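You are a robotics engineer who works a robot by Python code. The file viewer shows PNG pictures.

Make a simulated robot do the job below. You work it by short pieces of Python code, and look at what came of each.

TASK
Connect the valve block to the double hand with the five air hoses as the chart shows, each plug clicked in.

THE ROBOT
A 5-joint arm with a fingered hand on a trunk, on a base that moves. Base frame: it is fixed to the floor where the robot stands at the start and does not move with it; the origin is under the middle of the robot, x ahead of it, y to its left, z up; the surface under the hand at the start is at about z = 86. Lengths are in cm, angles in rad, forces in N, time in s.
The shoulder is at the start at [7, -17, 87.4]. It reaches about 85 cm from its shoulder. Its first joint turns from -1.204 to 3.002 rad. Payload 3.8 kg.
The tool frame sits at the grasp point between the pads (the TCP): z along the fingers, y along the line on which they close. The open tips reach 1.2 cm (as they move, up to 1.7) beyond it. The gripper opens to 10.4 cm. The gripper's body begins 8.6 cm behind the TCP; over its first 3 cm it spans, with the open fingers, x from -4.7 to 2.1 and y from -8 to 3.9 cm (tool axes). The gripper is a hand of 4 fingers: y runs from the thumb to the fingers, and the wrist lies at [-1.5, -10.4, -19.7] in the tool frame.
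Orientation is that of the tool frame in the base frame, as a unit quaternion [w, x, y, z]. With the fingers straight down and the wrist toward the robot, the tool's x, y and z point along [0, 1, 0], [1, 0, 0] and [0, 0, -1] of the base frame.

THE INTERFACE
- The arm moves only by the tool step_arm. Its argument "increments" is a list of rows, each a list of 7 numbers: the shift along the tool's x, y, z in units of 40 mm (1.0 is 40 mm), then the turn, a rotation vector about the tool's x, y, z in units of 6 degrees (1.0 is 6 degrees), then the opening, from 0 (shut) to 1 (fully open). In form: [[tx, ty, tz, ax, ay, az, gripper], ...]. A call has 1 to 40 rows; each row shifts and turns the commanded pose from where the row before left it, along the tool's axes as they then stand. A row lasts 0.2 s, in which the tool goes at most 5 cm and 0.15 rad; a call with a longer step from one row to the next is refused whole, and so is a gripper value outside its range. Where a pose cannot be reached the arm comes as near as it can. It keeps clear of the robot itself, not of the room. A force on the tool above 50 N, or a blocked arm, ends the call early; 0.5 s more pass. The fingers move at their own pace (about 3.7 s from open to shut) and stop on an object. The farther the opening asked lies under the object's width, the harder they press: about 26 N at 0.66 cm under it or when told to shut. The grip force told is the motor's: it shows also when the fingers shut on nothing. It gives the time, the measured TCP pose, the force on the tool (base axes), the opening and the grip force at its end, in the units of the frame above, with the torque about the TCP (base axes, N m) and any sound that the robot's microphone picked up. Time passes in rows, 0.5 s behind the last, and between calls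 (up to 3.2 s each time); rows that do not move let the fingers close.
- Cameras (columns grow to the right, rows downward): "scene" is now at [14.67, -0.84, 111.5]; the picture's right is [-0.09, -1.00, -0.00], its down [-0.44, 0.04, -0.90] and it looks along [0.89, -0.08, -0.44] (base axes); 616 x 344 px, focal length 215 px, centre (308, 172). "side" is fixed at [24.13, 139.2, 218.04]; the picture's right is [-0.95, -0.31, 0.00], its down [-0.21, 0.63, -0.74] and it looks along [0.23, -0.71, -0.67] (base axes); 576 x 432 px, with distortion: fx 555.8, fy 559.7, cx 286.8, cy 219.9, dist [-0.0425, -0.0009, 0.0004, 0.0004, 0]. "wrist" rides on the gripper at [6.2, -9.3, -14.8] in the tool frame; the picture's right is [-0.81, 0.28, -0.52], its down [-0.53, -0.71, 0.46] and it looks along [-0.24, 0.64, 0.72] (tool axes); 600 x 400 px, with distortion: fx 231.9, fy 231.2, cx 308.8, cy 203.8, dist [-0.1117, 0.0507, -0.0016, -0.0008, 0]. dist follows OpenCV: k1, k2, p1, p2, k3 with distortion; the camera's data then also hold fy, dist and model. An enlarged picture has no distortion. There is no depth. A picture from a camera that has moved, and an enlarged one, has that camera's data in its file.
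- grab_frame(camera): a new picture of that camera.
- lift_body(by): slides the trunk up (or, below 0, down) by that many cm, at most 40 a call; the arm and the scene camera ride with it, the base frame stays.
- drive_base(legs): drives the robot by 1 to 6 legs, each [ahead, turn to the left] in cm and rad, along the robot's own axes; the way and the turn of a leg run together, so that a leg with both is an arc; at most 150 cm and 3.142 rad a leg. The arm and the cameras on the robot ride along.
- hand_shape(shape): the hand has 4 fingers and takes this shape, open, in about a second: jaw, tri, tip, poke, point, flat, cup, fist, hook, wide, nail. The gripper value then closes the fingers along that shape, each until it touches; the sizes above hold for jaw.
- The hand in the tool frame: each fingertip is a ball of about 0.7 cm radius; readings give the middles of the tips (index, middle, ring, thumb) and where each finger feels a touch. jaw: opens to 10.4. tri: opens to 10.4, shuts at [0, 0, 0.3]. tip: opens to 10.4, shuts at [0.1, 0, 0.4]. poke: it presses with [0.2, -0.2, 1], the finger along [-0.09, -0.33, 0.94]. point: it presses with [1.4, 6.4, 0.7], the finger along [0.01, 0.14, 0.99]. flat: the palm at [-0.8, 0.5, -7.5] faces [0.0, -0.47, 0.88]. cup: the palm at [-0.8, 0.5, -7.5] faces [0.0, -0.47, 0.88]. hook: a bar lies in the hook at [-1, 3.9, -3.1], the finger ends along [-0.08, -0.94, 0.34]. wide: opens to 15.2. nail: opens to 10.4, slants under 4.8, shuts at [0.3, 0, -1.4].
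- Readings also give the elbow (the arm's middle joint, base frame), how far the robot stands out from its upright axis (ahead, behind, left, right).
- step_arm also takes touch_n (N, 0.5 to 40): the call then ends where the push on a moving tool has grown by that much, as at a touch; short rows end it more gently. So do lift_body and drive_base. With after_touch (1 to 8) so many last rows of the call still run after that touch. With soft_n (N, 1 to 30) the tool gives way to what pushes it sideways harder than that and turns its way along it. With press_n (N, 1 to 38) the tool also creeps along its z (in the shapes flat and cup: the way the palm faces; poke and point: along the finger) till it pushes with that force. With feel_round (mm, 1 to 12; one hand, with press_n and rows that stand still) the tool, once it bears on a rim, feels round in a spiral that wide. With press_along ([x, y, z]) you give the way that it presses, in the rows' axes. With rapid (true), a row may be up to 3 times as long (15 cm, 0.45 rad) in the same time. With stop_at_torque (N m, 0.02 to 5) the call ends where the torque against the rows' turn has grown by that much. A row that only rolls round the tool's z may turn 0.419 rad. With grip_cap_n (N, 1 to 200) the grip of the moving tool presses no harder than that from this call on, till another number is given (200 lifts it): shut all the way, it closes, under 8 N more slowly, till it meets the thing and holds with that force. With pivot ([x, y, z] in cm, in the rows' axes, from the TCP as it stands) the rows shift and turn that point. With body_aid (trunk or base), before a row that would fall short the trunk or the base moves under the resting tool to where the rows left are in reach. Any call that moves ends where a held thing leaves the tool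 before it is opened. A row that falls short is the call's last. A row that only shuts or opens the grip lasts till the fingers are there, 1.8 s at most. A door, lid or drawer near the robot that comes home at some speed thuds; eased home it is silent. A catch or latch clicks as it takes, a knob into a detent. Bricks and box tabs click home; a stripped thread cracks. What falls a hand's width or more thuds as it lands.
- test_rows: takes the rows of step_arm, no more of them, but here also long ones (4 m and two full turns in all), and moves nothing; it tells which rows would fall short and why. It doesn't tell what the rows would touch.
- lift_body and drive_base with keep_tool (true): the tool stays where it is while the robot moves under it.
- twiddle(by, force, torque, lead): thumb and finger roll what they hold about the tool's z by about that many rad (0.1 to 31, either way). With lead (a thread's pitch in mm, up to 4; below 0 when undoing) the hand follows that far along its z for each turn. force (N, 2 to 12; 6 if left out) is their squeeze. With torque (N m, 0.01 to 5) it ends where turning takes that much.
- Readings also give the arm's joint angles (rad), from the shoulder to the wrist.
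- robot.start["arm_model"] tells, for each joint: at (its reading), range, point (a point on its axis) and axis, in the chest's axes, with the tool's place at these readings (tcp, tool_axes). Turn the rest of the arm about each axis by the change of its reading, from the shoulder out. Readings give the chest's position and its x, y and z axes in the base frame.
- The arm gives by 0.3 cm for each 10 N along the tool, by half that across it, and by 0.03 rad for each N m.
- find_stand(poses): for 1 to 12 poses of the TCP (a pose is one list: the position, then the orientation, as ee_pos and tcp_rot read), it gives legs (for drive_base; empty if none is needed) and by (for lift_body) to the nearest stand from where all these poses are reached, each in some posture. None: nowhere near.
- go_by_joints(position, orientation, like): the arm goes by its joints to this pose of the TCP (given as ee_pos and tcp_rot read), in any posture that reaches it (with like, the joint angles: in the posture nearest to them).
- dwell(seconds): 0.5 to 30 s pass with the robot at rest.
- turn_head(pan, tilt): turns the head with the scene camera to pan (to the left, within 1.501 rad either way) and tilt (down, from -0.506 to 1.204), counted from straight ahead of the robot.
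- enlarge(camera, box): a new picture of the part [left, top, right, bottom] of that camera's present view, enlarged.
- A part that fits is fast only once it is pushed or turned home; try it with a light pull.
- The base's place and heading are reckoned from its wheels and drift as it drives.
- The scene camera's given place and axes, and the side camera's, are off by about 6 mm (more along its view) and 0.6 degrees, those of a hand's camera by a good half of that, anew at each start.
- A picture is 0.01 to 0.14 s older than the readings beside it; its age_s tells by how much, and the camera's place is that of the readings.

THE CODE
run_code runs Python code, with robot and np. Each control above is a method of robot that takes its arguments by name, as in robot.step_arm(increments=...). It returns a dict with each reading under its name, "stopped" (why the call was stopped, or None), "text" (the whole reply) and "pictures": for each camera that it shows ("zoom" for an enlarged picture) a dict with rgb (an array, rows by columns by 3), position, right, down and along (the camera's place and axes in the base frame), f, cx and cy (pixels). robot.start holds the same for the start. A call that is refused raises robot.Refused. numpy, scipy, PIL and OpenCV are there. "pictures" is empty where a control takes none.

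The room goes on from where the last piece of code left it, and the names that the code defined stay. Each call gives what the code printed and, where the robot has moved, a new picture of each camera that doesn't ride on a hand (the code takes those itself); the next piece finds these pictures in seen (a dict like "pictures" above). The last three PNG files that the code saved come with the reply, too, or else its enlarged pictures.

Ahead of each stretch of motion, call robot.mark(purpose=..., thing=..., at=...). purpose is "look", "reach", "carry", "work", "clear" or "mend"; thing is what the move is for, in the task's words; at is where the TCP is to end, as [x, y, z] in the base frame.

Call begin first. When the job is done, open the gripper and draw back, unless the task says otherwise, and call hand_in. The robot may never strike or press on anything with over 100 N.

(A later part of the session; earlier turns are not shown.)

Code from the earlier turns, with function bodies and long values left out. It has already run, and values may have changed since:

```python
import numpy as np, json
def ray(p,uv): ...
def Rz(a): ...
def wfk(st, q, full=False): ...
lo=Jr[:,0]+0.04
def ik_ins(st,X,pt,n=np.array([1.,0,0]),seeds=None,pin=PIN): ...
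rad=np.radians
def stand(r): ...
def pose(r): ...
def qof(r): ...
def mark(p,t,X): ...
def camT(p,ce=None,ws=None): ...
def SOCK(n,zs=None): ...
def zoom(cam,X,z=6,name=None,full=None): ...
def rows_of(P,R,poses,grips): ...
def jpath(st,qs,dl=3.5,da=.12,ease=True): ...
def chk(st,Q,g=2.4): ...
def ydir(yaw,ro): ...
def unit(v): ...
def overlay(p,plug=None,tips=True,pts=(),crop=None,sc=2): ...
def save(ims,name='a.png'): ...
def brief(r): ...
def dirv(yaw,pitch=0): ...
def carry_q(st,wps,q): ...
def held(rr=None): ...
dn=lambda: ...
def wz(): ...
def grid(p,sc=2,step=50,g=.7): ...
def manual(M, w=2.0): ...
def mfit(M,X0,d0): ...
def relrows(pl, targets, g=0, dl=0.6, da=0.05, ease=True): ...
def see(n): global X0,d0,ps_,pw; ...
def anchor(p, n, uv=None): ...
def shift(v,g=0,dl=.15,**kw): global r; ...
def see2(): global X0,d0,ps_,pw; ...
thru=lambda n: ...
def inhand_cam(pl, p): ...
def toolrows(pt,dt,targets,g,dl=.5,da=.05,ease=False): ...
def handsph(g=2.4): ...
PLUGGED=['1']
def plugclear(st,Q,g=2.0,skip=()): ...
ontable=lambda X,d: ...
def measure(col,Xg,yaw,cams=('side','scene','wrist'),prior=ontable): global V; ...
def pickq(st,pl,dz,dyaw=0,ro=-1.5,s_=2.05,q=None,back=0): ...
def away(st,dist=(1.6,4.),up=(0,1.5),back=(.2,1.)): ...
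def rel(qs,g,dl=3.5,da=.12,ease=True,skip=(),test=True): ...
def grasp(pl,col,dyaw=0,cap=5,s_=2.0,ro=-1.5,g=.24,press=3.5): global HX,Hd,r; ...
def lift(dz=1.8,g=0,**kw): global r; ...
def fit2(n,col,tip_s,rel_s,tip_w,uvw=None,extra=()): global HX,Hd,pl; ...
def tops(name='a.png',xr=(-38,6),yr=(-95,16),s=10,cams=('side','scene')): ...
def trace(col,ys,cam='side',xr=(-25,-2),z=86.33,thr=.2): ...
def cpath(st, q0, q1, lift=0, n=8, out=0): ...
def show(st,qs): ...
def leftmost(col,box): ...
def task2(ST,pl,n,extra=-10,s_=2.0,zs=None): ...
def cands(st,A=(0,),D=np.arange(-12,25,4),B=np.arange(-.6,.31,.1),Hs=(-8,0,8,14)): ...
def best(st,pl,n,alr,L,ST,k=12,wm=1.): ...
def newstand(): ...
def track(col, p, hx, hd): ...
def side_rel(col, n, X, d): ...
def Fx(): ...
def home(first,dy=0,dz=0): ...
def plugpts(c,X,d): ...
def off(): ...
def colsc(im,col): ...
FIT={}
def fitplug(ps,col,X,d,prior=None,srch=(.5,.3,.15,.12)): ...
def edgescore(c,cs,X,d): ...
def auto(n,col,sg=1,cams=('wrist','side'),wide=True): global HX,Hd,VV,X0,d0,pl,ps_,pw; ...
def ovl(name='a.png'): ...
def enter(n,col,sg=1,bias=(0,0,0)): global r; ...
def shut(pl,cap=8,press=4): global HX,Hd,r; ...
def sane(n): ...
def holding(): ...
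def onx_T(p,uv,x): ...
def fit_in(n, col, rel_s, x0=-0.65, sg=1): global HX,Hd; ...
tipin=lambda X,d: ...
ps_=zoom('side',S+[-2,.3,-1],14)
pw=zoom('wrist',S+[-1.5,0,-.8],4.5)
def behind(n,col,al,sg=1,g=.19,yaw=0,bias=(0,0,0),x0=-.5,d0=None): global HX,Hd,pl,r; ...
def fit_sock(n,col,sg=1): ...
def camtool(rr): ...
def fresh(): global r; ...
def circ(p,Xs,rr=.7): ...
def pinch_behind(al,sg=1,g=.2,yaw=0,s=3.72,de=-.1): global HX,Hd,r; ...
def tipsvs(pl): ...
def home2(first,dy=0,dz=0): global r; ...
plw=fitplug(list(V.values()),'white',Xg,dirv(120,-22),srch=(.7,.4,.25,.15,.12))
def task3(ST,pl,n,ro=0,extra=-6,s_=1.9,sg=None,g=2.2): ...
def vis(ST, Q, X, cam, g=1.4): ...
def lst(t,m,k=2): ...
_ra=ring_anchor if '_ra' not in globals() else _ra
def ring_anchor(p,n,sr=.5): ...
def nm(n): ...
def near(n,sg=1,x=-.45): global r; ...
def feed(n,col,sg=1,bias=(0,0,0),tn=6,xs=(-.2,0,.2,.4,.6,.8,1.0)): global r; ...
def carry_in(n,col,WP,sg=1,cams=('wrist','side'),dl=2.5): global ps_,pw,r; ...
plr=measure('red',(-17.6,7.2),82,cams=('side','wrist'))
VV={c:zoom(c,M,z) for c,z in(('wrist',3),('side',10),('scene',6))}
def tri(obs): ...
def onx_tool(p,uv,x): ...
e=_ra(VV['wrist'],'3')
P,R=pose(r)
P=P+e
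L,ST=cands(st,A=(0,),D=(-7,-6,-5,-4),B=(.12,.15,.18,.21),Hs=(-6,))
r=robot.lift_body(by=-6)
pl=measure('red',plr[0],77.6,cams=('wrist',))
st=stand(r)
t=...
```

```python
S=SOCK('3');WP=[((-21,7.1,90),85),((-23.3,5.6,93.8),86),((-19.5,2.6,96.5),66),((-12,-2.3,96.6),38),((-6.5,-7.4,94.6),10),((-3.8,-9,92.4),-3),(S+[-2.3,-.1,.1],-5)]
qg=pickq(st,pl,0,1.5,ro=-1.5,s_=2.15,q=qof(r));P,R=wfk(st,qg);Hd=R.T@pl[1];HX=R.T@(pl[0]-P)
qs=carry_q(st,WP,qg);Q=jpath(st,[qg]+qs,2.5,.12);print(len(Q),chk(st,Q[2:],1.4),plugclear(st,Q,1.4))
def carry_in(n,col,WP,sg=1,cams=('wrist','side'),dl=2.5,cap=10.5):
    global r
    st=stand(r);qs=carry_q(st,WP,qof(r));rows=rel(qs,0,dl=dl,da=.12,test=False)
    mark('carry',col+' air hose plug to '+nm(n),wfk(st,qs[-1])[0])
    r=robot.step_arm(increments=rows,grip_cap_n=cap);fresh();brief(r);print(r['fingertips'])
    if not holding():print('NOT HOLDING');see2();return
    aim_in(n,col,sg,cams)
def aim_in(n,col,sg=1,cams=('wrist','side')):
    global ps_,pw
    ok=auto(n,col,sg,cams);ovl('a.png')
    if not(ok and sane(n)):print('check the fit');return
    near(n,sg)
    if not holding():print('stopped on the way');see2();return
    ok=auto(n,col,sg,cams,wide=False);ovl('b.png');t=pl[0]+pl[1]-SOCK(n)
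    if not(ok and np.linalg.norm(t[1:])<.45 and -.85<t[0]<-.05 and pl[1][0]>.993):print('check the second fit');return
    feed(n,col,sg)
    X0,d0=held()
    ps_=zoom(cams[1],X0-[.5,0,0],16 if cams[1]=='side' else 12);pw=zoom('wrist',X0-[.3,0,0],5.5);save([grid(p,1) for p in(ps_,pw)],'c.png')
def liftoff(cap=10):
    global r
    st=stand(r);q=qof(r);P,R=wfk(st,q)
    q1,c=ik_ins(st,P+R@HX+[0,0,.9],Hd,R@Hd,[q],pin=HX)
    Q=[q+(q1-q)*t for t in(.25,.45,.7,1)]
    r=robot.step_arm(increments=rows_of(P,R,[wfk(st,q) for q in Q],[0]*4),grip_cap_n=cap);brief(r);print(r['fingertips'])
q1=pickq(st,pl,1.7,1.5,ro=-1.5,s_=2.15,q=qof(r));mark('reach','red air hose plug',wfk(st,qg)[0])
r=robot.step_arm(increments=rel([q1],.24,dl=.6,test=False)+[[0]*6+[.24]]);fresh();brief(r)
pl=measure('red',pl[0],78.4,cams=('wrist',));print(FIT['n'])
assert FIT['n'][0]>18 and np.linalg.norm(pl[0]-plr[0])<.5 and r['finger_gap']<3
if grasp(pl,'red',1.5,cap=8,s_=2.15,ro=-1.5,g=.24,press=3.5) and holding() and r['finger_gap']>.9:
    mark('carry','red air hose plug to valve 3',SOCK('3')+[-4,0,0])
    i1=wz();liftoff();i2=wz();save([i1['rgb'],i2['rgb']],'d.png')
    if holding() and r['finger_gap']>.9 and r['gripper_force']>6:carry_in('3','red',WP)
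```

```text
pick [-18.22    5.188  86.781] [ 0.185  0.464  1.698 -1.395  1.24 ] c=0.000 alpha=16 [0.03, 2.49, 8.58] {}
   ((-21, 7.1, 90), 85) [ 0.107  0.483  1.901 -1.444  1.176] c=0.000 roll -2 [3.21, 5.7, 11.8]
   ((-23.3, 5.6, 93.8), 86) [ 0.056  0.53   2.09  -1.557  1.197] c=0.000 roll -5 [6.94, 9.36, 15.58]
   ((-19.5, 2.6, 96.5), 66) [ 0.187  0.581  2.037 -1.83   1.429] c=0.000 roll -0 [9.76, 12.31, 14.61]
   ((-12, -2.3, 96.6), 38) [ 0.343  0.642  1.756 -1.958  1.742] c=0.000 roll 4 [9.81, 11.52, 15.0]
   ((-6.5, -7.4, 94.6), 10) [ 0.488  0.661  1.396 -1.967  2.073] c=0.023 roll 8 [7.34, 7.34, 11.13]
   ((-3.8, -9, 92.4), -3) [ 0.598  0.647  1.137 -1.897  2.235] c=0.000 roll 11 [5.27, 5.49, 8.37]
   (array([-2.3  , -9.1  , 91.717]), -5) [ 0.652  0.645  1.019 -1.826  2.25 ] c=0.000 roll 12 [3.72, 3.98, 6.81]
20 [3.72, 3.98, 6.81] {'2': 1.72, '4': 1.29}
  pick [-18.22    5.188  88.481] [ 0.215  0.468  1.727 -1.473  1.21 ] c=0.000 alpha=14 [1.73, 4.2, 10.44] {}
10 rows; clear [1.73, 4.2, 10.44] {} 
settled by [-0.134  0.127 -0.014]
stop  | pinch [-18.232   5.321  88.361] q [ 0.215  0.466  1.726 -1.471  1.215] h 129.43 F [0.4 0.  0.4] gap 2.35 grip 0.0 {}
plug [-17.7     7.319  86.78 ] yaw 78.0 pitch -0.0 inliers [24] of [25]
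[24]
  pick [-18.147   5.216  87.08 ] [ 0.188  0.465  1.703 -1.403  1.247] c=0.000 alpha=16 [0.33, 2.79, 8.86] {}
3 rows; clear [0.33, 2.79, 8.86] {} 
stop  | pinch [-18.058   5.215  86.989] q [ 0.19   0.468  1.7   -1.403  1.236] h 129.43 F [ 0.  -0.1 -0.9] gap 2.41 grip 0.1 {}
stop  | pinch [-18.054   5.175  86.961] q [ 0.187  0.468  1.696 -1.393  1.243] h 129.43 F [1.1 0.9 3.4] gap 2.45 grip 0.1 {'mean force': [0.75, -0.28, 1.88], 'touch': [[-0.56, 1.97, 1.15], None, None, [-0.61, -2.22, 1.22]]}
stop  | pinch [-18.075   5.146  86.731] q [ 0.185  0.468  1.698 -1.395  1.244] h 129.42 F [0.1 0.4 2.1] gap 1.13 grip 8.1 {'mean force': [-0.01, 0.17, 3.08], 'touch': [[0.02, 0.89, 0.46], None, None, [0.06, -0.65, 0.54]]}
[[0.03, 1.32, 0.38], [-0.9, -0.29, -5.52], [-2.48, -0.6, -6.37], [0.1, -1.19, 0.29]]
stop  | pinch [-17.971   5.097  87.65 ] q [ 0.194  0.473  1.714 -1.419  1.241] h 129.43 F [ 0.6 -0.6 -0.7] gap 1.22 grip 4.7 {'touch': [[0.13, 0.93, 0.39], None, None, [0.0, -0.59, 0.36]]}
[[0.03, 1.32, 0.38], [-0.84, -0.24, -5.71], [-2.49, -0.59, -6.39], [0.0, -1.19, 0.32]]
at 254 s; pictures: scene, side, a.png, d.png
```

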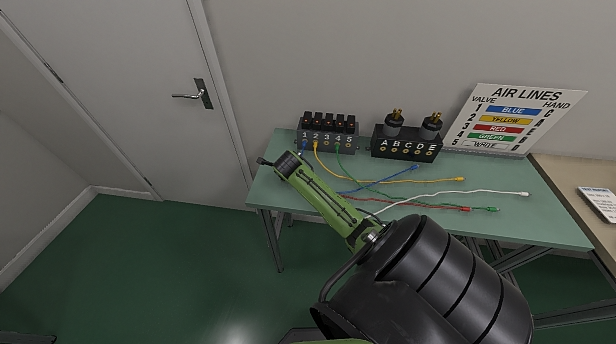

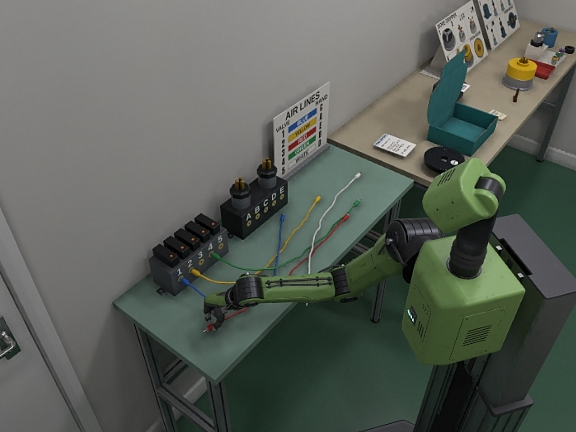

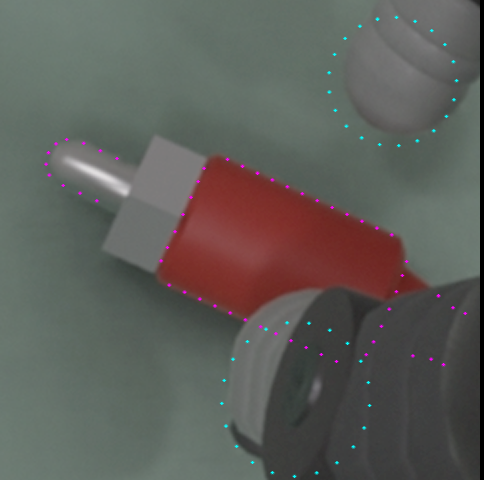

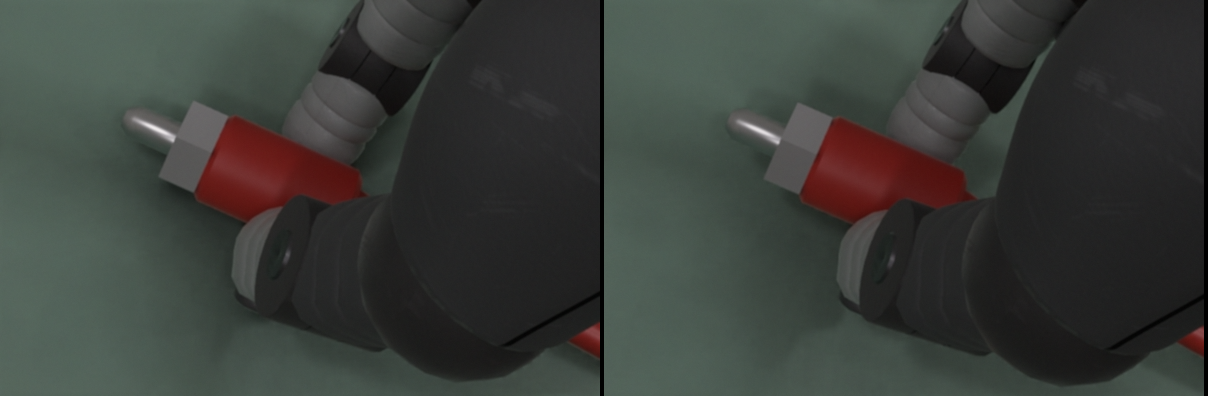

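```python
i3=wz()
r=robot.step_arm(increments=[[0]*6+[0]],grip_cap_n=12);brief(r);print(r['fingertips'],r['clock'])
i4=wz();save([i3['rgb'],i4['rgb']],'d.png')
WP=[((-21,7.1,90),85),((-23.3,5.6,93.6),86),((-19.5,2.6,95.8),66),((-12,-2.3,95.6),38),((-6.5,-7.6,93.8),10),((-3.8,-9,92.2),-3),(S+[-2.3,-.1,.1],-5)]
if holding() and r['finger_gap']>1 and r['gripper_force']>7.5:carry_in('3','red',WP,cap=12)
```

```text
stop  | pinch [-17.958   5.091  87.64 ] q [ 0.194  0.473  1.712 -1.417  1.241] h 129.43 F [-0.1 -0.9 -0.7] gap 1.12 grip 5.2 {'mean force': [-0.08, -0.15, -0.29], 'touch': [[0.06, 0.99, 0.44], None, None, [0.04, -0.61, 0.35]]}
[[0.03, 1.32, 0.38], [-0.84, -0.24, -5.71], [-2.49, -0.59, -6.39], [0.0, -1.19, 0.32]] 254.3
at 254 s; pictures: scene, side, d.png
```

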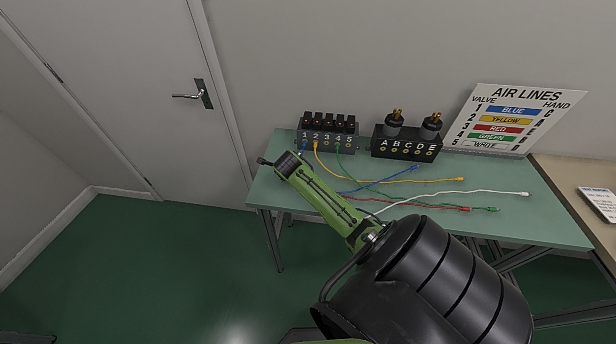

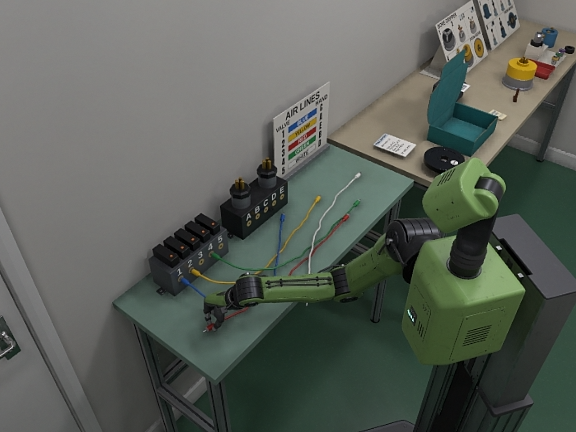

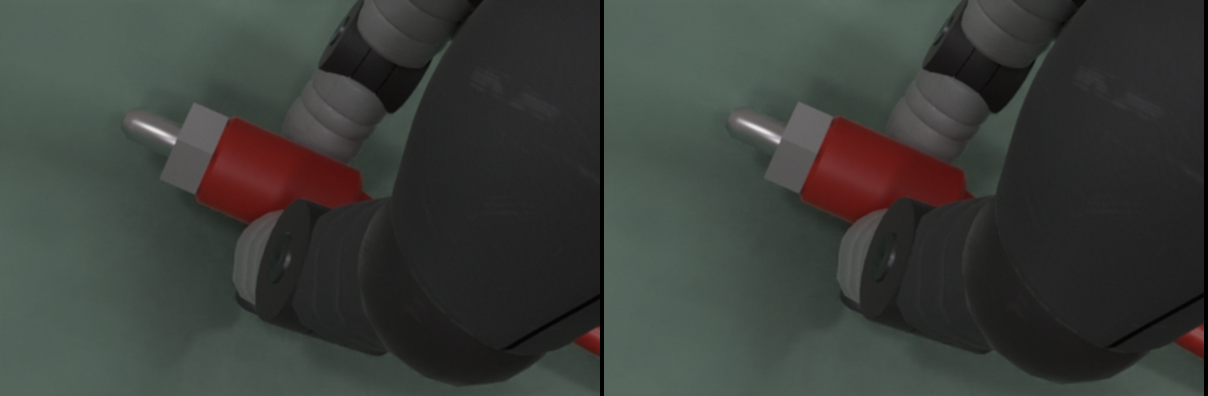

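```python
def carry_in(n,col,WP,sg=1,cams=('wrist','side'),dl=2.5,da=.12,cap=10.5):
    global r
    st=stand(r);qs=carry_q(st,WP,qof(r));rows=rel(qs,0,dl=dl,da=da,test=False)
    mark('carry',col+' air hose plug to '+nm(n),wfk(st,qs[-1])[0])
    r=robot.step_arm(increments=rows,grip_cap_n=cap);fresh();brief(r);print(r['fingertips'])
    if not holding():print('NOT HOLDING');see2();return
    aim_in(n,col,sg,cams)
HX=HX+[0,.15,-.06]
carry_in('3','red',WP,dl=1.8,da=.08,cap=10)
```

```text
((-21, 7.1, 90), 85) [ 0.105  0.483  1.905 -1.443  1.174] c=0.000 roll -3 [3.26, 5.75, 11.85]
   ((-23.3, 5.6, 93.6), 86) [ 0.052  0.529  2.09  -1.551  1.196] c=0.000 roll -5 [6.8, 9.21, 15.42]
   ((-19.5, 2.6, 95.8), 66) [ 0.175  0.577  2.028 -1.81   1.433] c=0.000 roll -0 [9.13, 11.65, 14.65]
   ((-12, -2.3, 95.6), 38) [ 0.328  0.636  1.745 -1.931  1.751] c=0.000 roll 4 [8.86, 11.26, 14.88]
   ((-6.5, -7.6, 93.8), 10) [ 0.477  0.658  1.393 -1.958  2.078] c=0.000 roll 7 [6.98, 7.47, 11.02]
   ((-3.8, -9, 92.2), -3) [ 0.595  0.646  1.138 -1.892  2.235] c=0.000 roll 11 [5.27, 5.48, 8.34]
   (array([-2.3  , -9.1  , 91.717]), -5) [ 0.651  0.645  1.024 -1.827  2.249] c=0.000 roll 12 [3.72, 3.99, 6.83]
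28 rows; clear [1.24, 3.73, 6.83] {'2': 1.71, '4': 1.37} 
settled by [-0.057  0.069 -0.078]
stop  | pinch [-4.798 -8.607 91.56 ] q [ 0.641  0.642  1.038 -1.834  2.251] h 129.43 F [ 0.2 -0.6 -0.1] gap 1.22 grip 4.4 {'touch': [[-0.06, 0.79, 0.35], None, None, [-0.06, -0.62, 0.41]]}
[[0.03, 1.32, 0.38], [-0.84, -0.24, -5.71], [-2.49, -0.59, -6.39], [0.0, -1.19, 0.32]]
anchor wrist [0.298 0.096 0.012]
plug [-2.435 -8.668 92.153] yaw -2.5 pitch 1.1 inliers [24] of [24]
plug [-2.444 -8.823 91.688] yaw -2.5 pitch 1.3 inliers [24, 13] of [24, 16]
in hand: hex front [2.132 0.175 0.773] dir [ 0.966 -0.014  0.257] alpha 14.9 beta -0.8 ahead of pinch 2.07 axis off [ 0.032  0.204 -0.109]
tip [-1.445  0.134  0.094]
to [ 0.666  0.652  0.985 -1.787  2.181] 3 rows [3.03, 3.17, 5.85]
settled by [ 0.039  0.017 -0.057]
stop  | pinch [-3.574 -8.882 91.74 ] q [ 0.668  0.654  0.984 -1.782  2.185] h 129.43 F [-0.1  0.5 -0.3] gap 1.22 grip 4.5 {'touch': [[-0.01, 0.85, 0.47], None, None, [-0.01, -0.58, 0.37]]}
anchor wrist [ 0.234  0.132 -0.023]
anchor kept [0.298 0.096 0.012]
plug [-1.205 -8.83  92.324] yaw 0.6 pitch 0.9 inliers [24] of [24]
plug [-1.221 -9.085 91.565] yaw 0.4 pitch 0.5 inliers [24, 13] of [24, 14]
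in hand: hex front [2.047 0.321 1.022] dir [ 0.964 -0.014  0.264] alpha 15.3 beta -0.8 ahead of pinch 2.05 axis off [-0.031  0.35   0.13 ]
tip [-0.221 -0.078 -0.043]
settled by [-0.193  0.048 -0.037]
stop stopped in row 9: the force on the tool changed by as much as was asked; the commanded pose now lies on the row's line, as far along as the tool got | pinch [-3.056 -8.94  91.738] q [ 0.718  0.654  0.901 -1.756  2.168] h 129.38 F [-3.2  1.1 -1. ] gap 0.95 grip 12.3 {'touch': [[0.01, 0.88, 0.41], None, None, [0.08, -0.45, 0.4]]}
at 264 s; pictures: scene, side, a.png, b.png, c.png
```

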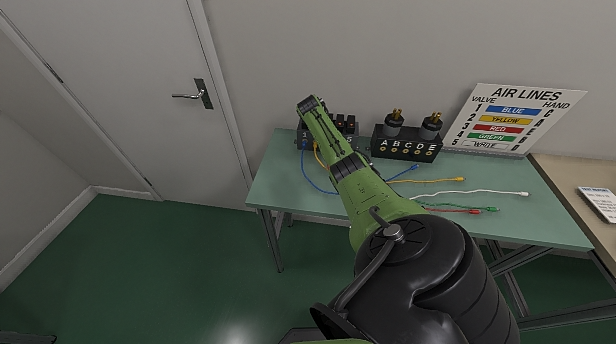

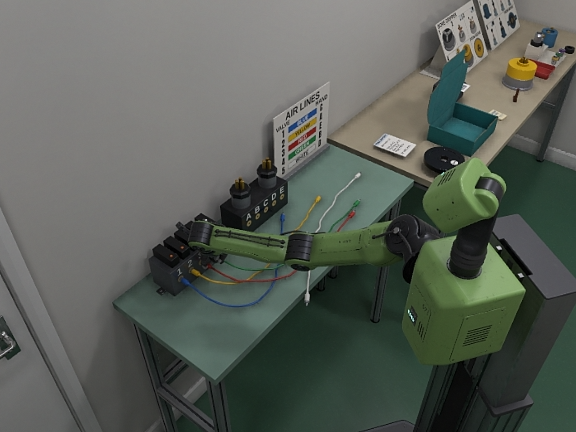

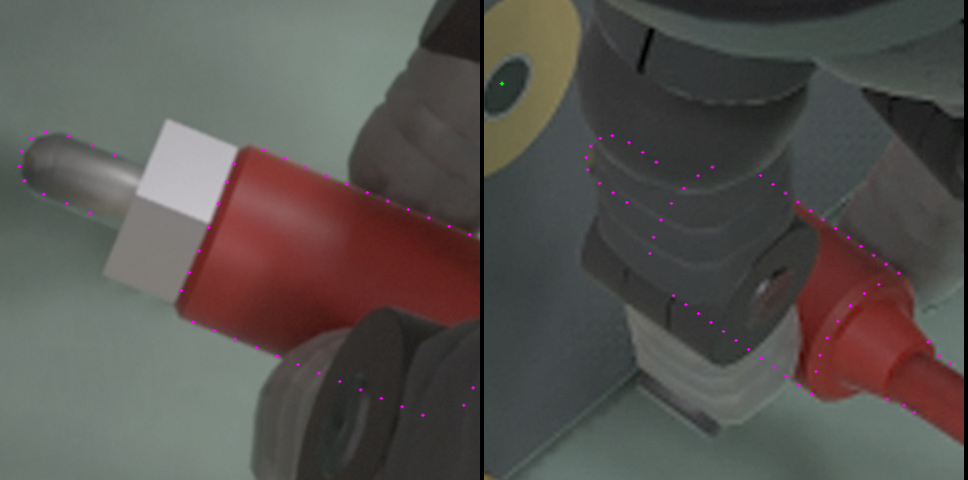

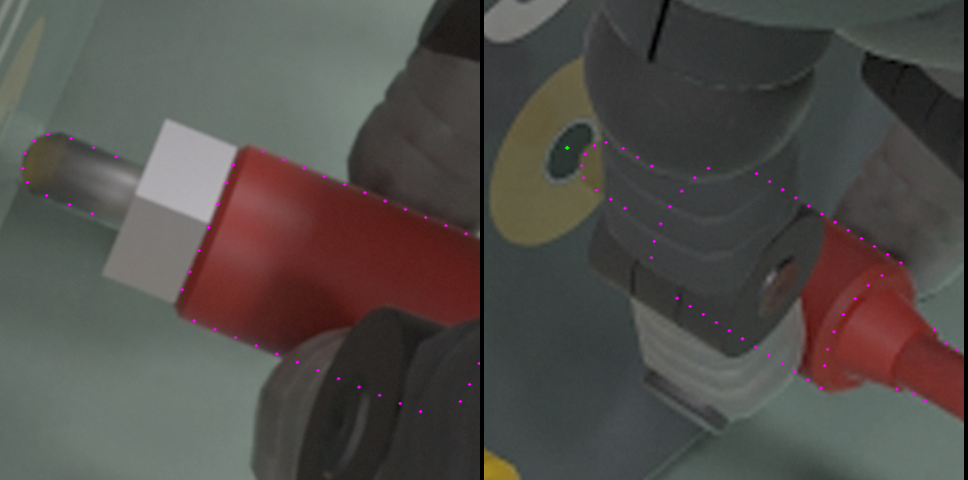

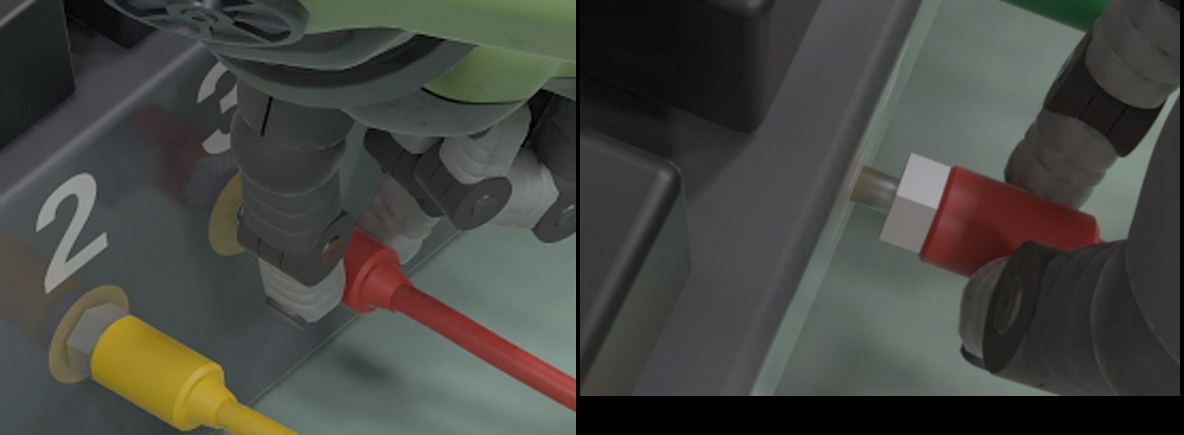

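```python
def fit_sock(n,col,x0=-.5,p0=3.5,cam='side'):
    global ps_,pw
    S=SOCK(n);ps_=zoom(cam,S+[-1.8,0,0],16 if cam=='side' else 12);pw=zoom('wrist',S+[-1.5,0,0],5.5)
    ring_anchor(pw,n)
    if cam!='side':ring_anchor(ps_,n)
    X0_,d0_=S+[x0,0,0],dirv(0,p0)
    p=fitplug([pw,ps_],col,X0_,d0_,prior=lambda X,d:np.r_[.5*thru(n)(X,d),(d-d0_)/.1],srch=(.3,.2,.12))
    save([overlay(v,p,crop=p[0]-1.3*p[1],tips=False) for v in(ps_,pw)],'f.png')
    print('rear off axis',(p[0]-3.85*p[1]-S));return p
pl=fit_sock('3','red',-.7,0);print(r['fingertips'])
```

```text
weak ring wrist 0.017980928
anchor kept [0.298 0.096 0.012]
plug [-0.82  -9.137 91.442] yaw 2.4 pitch 0.7 inliers [23, 13] of [24, 15]
rear off axis [-4.666 -0.301 -0.22 ]
[[0.03, 1.32, 0.38], [-0.77, -0.25, -5.88], [-2.47, -0.42, -6.62], [-0.03, -1.15, 0.35]]
at 264 s; pictures: f.png
```

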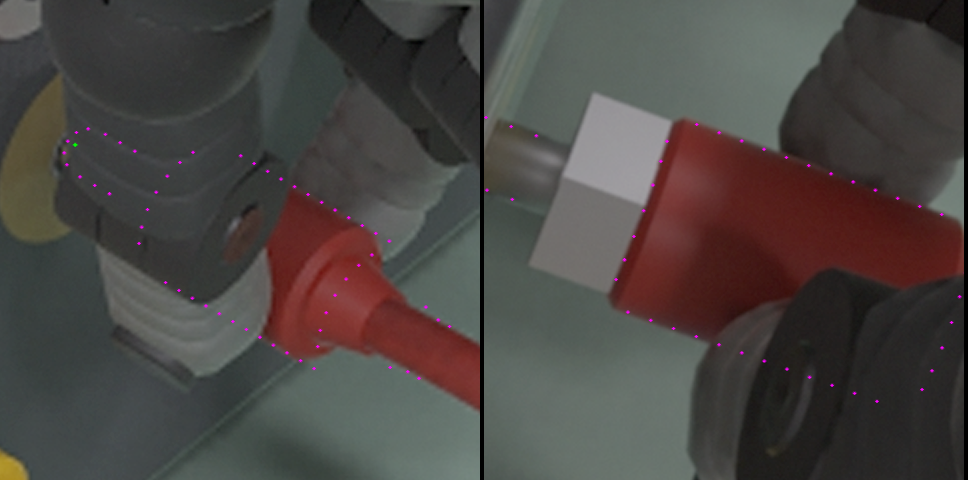

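```python
def fit_dir(n,col,x0=-.5,p0=0,cam='side',Xw=None):
    # pin through the socket; the wrist picture gives a plane for the direction, the far camera the rest
    global ps_,pw,EW
    S=SOCK(n);ps_=zoom(cam,S+[-1.8,0,0],16 if cam=='side' else 12);pw=zoom('wrist',S+[-1.5,0,0],5.5);c0=camT(pw)['position']
    ring_anchor(pw,n)
    if cam!='side':ring_anchor(ps_,n)
    d0_=dirv(0,p0);X0_=S+x0*d0_
    X,d=fitplug([pw],col,X0_,d0_,prior=lambda X,d:np.r_[(X[2]-X0_[2])/.01,(d[2]-d0_[2])/.005],srch=(.5,.35,.2,.12))
    c=camT(pw);nrm=unit(np.cross(X-c['position'],d))
    p=fitplug([ps_],col,S+x0*d,d,prior=lambda X_,d_:np.r_[2*thru(n)(X_,d_),500*(nrm@d_),(X_[0]-x0)/.02],srch=(.35,.2,.12))
    v=unit(X-c['position']);e=p[0]-X;e-=v*(e@v);EW=c['position']+e-c0
    save([overlay(ps_,p,crop=p[0]-1.3*p[1],tips=False),overlay(pw,(X,d),crop=X-.7*d,tips=False)],'f.png')
    print('rear off axis',(p[0]-3.85*p[1]-S),'hand offset',EW);return p
pl=fit_dir('3','red',-.7,0)
```

```text
weak ring wrist 0.017178759
anchor kept [0.298 0.096 0.012]
plug [-0.82  -9.089 91.617] yaw 2.0 pitch -0.0 inliers [23] of [23]
plug [-0.7   -9.025 91.614] yaw 2.1 pitch 0.3 inliers [15] of [15]
rear off axis [-4.547 -0.164 -0.022] hand offset [ 0.418  0.155 -0.008]
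at 264 s; pictures: f.png
```

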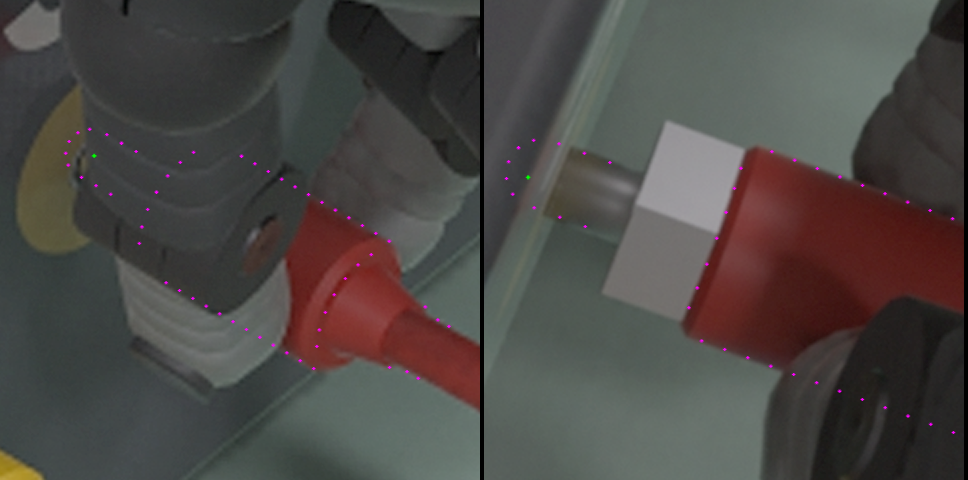

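```python
shift([.7,.09,0],dl=.12,touch_n=8,grip_cap_n=16);fresh();print(r['fingertips'])
pl=fit_dir('3','red',-.55,0)
```

```text
to [ 0.748  0.655  0.849 -1.721  2.157] 6 rows [1.67, 1.8, 4.42]
stop stopped in row 6: the force on the tool changed by as much as was asked; the commanded pose now lies on the row's line, as far along as the tool got | pinch [-2.509 -8.967 91.665] q [ 0.737  0.654  0.867 -1.735  2.161] h 129.43 F [-6.6 -1.1 -0.4] gap 0.9 grip 16.0 {'touch': [[0.04, 0.9, 0.52], None, None, [-0.03, -0.5, 0.42]]}
settled by [-0.216  0.217  0.035]
[[0.03, 1.32, 0.38], [-0.85, -0.25, -5.91], [-2.47, -0.42, -6.62], [0.02, -0.98, 0.2]]
ring not in view wrist
anchor kept [0.298 0.096 0.012]
plug [-0.52  -8.982 91.617] yaw 0.3 pitch -0.0 inliers [23] of [23]
plug [-0.55  -9.005 91.601] yaw 0.8 pitch 1.6 inliers [10] of [16]
rear off axis [-4.398 -0.056 -0.122] hand offset [0.269 0.081 0.017]
at 266 s; pictures: scene, side, f.png
```

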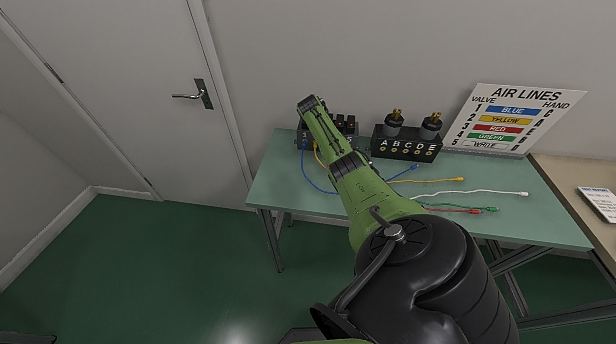

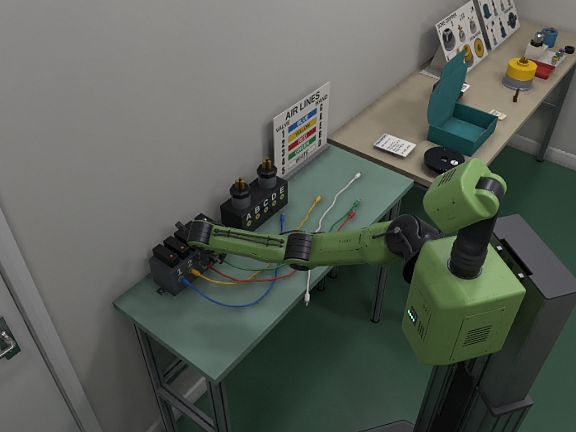

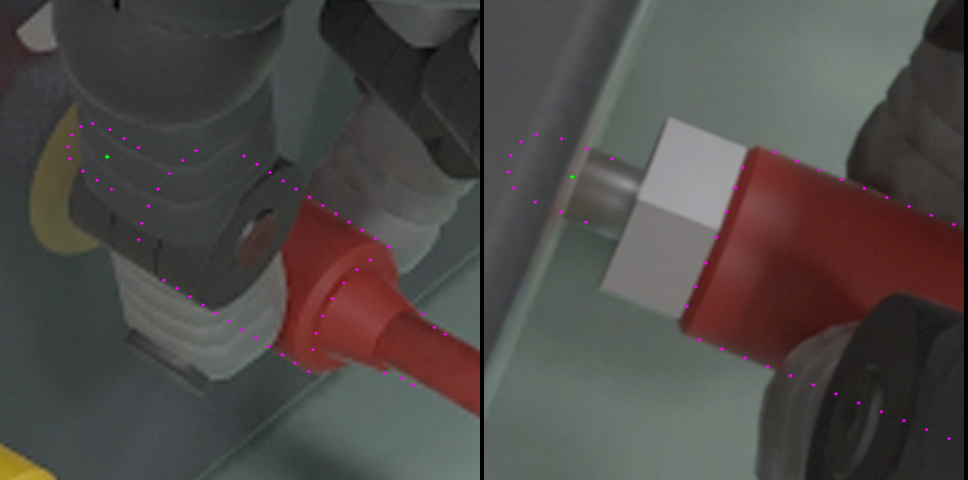

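```python
shift([1.15,0,.03],dl=.13,touch_n=17,grip_cap_n=17);print(r['fingertips']);hd=r.get('heard')
if hd:shift([Fx()*.06-.35,0,0],dl=.35,hold=1)
fresh();see2()
```

```text
to [ 0.783  0.655  0.791 -1.687  2.146] 9 rows [1.16, 1.28, 3.9]
stop  | pinch [-1.807 -8.848 91.876] q [ 0.78   0.658  0.792 -1.686  2.145] h 129.4 F [-14.5  -1.4   0.8] gap 0.91 grip 16.8 {'touch': [[0.05, 0.85, 0.4], None, None, [-0.06, -0.44, 0.3]], 'heard': 'snap'}
[[-0.08, 1.25, 0.36], [-0.85, -0.25, -5.91], [-2.47, -0.42, -6.62], [-0.04, -1.03, 0.26]]
to [ 0.727  0.654  0.886 -1.747  2.164] 4 rows [1.55, 1.68, 4.28]
stop  | pinch [-2.324 -8.826 91.806] q [ 0.731  0.658  0.883 -1.733  2.161] h 129.43 F [ 2.6 -0.5 -0.4] gap 0.86 grip 16.6 {'touch': [[0.15, 0.76, 0.53], None, None, [0.38, -0.58, 0.48]]}
settled by [-0.091  0.126  0.007]
[-0.066 -8.914 91.608] [ 1.     0.    -0.002]
at 269 s; pictures: scene, side, a.png
```

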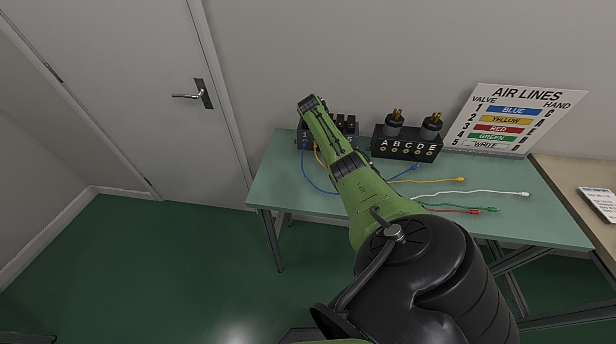

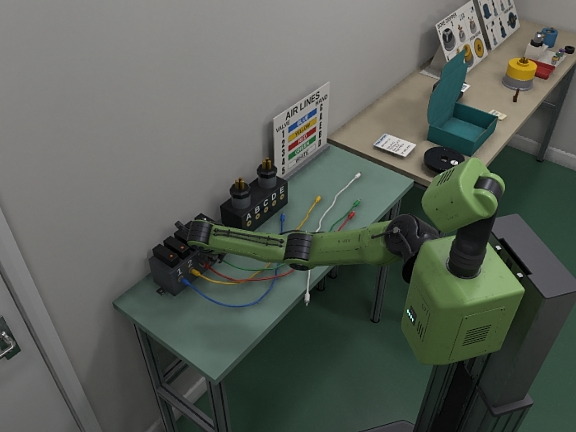

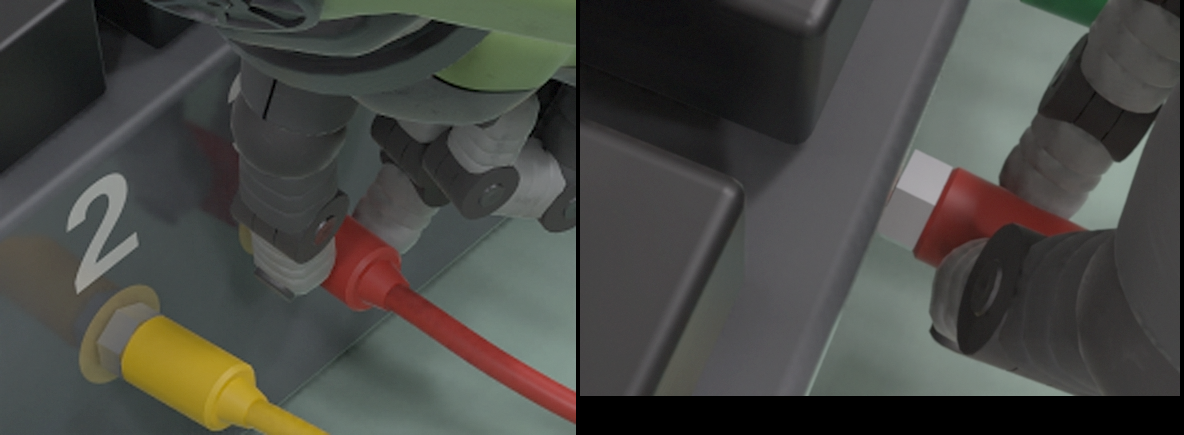

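```python
PLUGGED.append('3');tops()
V={c:zoom(c,plw[0]-1.5*plw[1],10) for c in('side','scene')};save([overlay(p,plw,crop=plw[0]-1.3*plw[1]) for p in V.values()],'b.png')
```

```text
at 269 s; pictures: a.png, b.png
```

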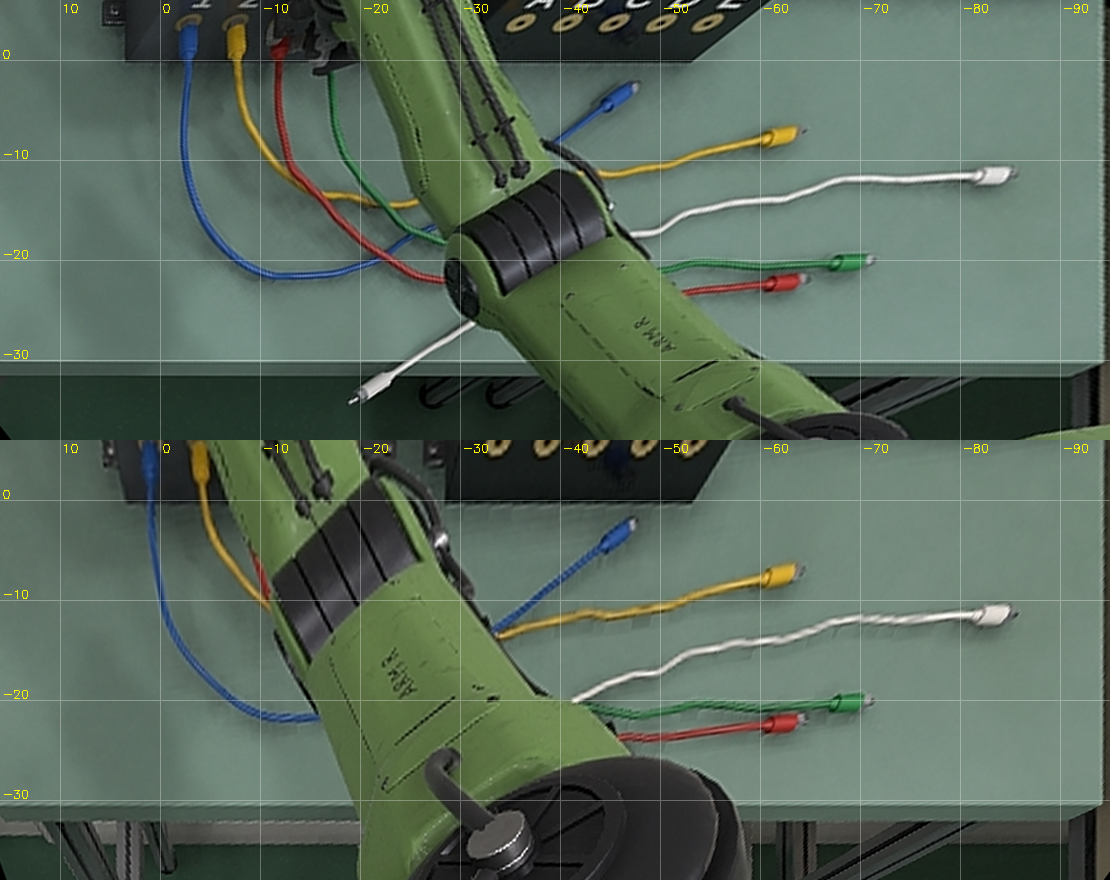

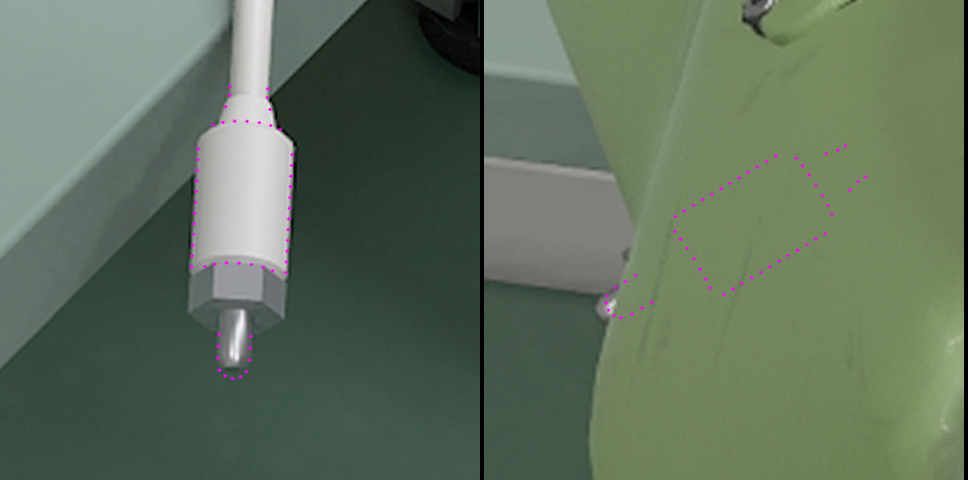

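```python
plw=(np.array([-32.7,-20.85,84.55]),dirv(122.5,-19.5))
st=stand(r);L,ST=cands(st,A=(0,),D=np.arange(-12,21,2),B=np.arange(-.5,.16,.05),Hs=(0,6,10,14,19));lo[2]=.65
for ro in(15,25,35):
    t=task3(ST,plw,'5',ro,s_=1.9);m=t['g']&(t['al']>12)&(t['al']<24);print('ro',ro)
    cost=np.abs(t['roll']-15)*.5+np.abs(t['al']-17)*.5+.15*np.abs(L[:,1])+.15*np.abs(L[:,3])
    for i in np.nonzero(m)[0][np.argsort(cost[m])[:7]]:print(L[i].round(2),ST[i].round(2),'al %.0f roll %.0f'%(t['al'][i],t['roll'][i]),t['Q'][i].round(2),t['Q2'][i].round(2),round(t['c1'][0][i],2))
lo[2]=.3
```

```text
ro 15
[ 0.   0.  -0.3  6. ] [-80.56 -16.1    0.64 135.43] al 16 roll 23 [-0.62  0.74  1.96 -0.46  0.68] [ 0.8   0.46  0.7  -1.42  2.03] -0.35
[ 0.    6.   -0.35 10.  ] [-76.25 -11.97   0.59 139.43] al 17 roll 21 [-0.7   0.67  1.85 -0.25  0.6 ] [ 0.58  0.44  0.96 -1.45  2.08] -0.35
[ 0.    4.   -0.35  6.  ] [-77.68 -13.35   0.59 135.43] al 18 roll 22 [-0.71  0.79  1.98 -0.36  0.73] [ 0.63  0.44  1.01 -1.53  2.08] -0.35
[ 0.   2.  -0.3 10. ] [-79.15 -14.69   0.64 139.43] al 16 roll 22 [-0.63  0.66  1.83 -0.32  0.6 ] [ 0.72  0.45  0.7  -1.34  2.07] -0.35
[ 0.   6.  -0.4  6. ] [-76.15 -12.09   0.54 135.43] al 16 roll 22 [-0.71  0.73  2.01 -0.4   0.61] [ 0.64  0.41  1.03 -1.58  2.02] -0.35
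[ 0.    8.   -0.35 14.  ] [-74.81 -10.6    0.59 143.43] al 16 roll 20 [-0.67  0.58  1.71 -0.14  0.49] [ 0.54  0.43  0.88 -1.36  2.09] -0.35
[ 0.   6.  -0.3 14. ] [-76.35 -11.86   0.64 143.43] al 19 roll 20 [-0.67  0.61  1.68 -0.12  0.58] [ 0.54  0.46  0.84 -1.31  2.14] -0.35
ro 25
[ 0.   6.  -0.4 10. ] [-76.15 -12.09   0.54 139.43] al 17 roll 23 [-0.67  0.6   1.75 -0.    0.46] [ 0.61  0.39  0.93 -1.43  2.05] -0.2
[ 0.  18.  -0.4 19. ] [-67.35  -4.05   0.54 148.43] al 17 roll 17 [-0.71  0.48  1.31  0.48  0.34] [ 0.25  0.44  1.13 -1.34  2.15] -0.2
[ 0.    2.   -0.35 10.  ] [-79.12 -14.73   0.59 139.43] al 17 roll 25 [-0.6   0.6   1.73 -0.05  0.49] [ 0.75  0.41  0.68 -1.31  2.06] -0.2
[ 0.  10.  -0.4 14. ] [-73.22  -9.41   0.54 143.43] al 17 roll 21 [-0.68  0.54  1.59  0.18  0.4 ] [ 0.49  0.4   0.99 -1.38  2.08] -0.2
[ 0.   10.   -0.45 10.  ] [-73.07  -9.61   0.49 139.43] al 17 roll 23 [-0.73  0.61  1.77  0.05  0.44] [ 0.51  0.38  1.12 -1.51  2.05] -0.2
[ 0.   12.   -0.35 19.  ] [-71.94  -7.84   0.59 148.43] al 17 roll 19 [-0.63  0.48  1.32  0.38  0.37] [ 0.42  0.44  0.88 -1.24  2.14] -0.2
[ 0.    0.   -0.35  6.  ] [-80.56 -16.1    0.59 135.43] al 19 roll 26 [-0.61  0.69  1.86 -0.17  0.59] [ 0.79  0.41  0.74 -1.39  2.06] -0.2
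ro 35
[ 0.  20.  -0.4 19. ] [-65.88  -2.72   0.54 148.43] al 16 roll 16 [-0.66  0.44  1.07  0.84  0.26] [ 0.2   0.46  1.19 -1.37  2.15] -0.0
[ 0.   14.   -0.35 19.  ] [-70.5   -6.46   0.59 148.43] al 18 roll 18 [-0.6   0.45  1.1   0.74  0.3 ] [ 0.34  0.45  0.98 -1.28  2.16] -0.0
[ 0.   12.   -0.35 19.  ] [-71.94  -7.84   0.59 148.43] al 17 roll 19 [-0.57  0.44  1.12  0.69  0.29] [ 0.43  0.43  0.86 -1.24  2.13] -0.0
[ 0.   16.   -0.35 19.  ] [-69.07  -5.09   0.59 148.43] al 19 roll 17 [-0.62  0.46  1.07  0.8   0.32] [ 0.26  0.47  1.08 -1.3   2.2 ] -0.0
[ 0.   16.   -0.45 14.  ] [-68.57  -5.71   0.49 143.43] al 18 roll 20 [-0.73  0.52  1.42  0.58  0.32] [ 0.32  0.41  1.25 -1.48  2.1 ] -0.0
[ 0.  10.  -0.4 14. ] [-73.22  -9.41   0.54 143.43] al 18 roll 21 [-0.65  0.51  1.43  0.48  0.34] [ 0.48  0.4   1.   -1.38  2.09] -0.0
[ 0.   18.   -0.35 19.  ] [-67.63  -3.71   0.59 148.43] al 20 roll 16 [-0.64  0.46  1.03  0.86  0.33] [ 0.19  0.49  1.17 -1.32  2.23] -0.0
at 269 s; pictures: none, as the robot has not moved
```

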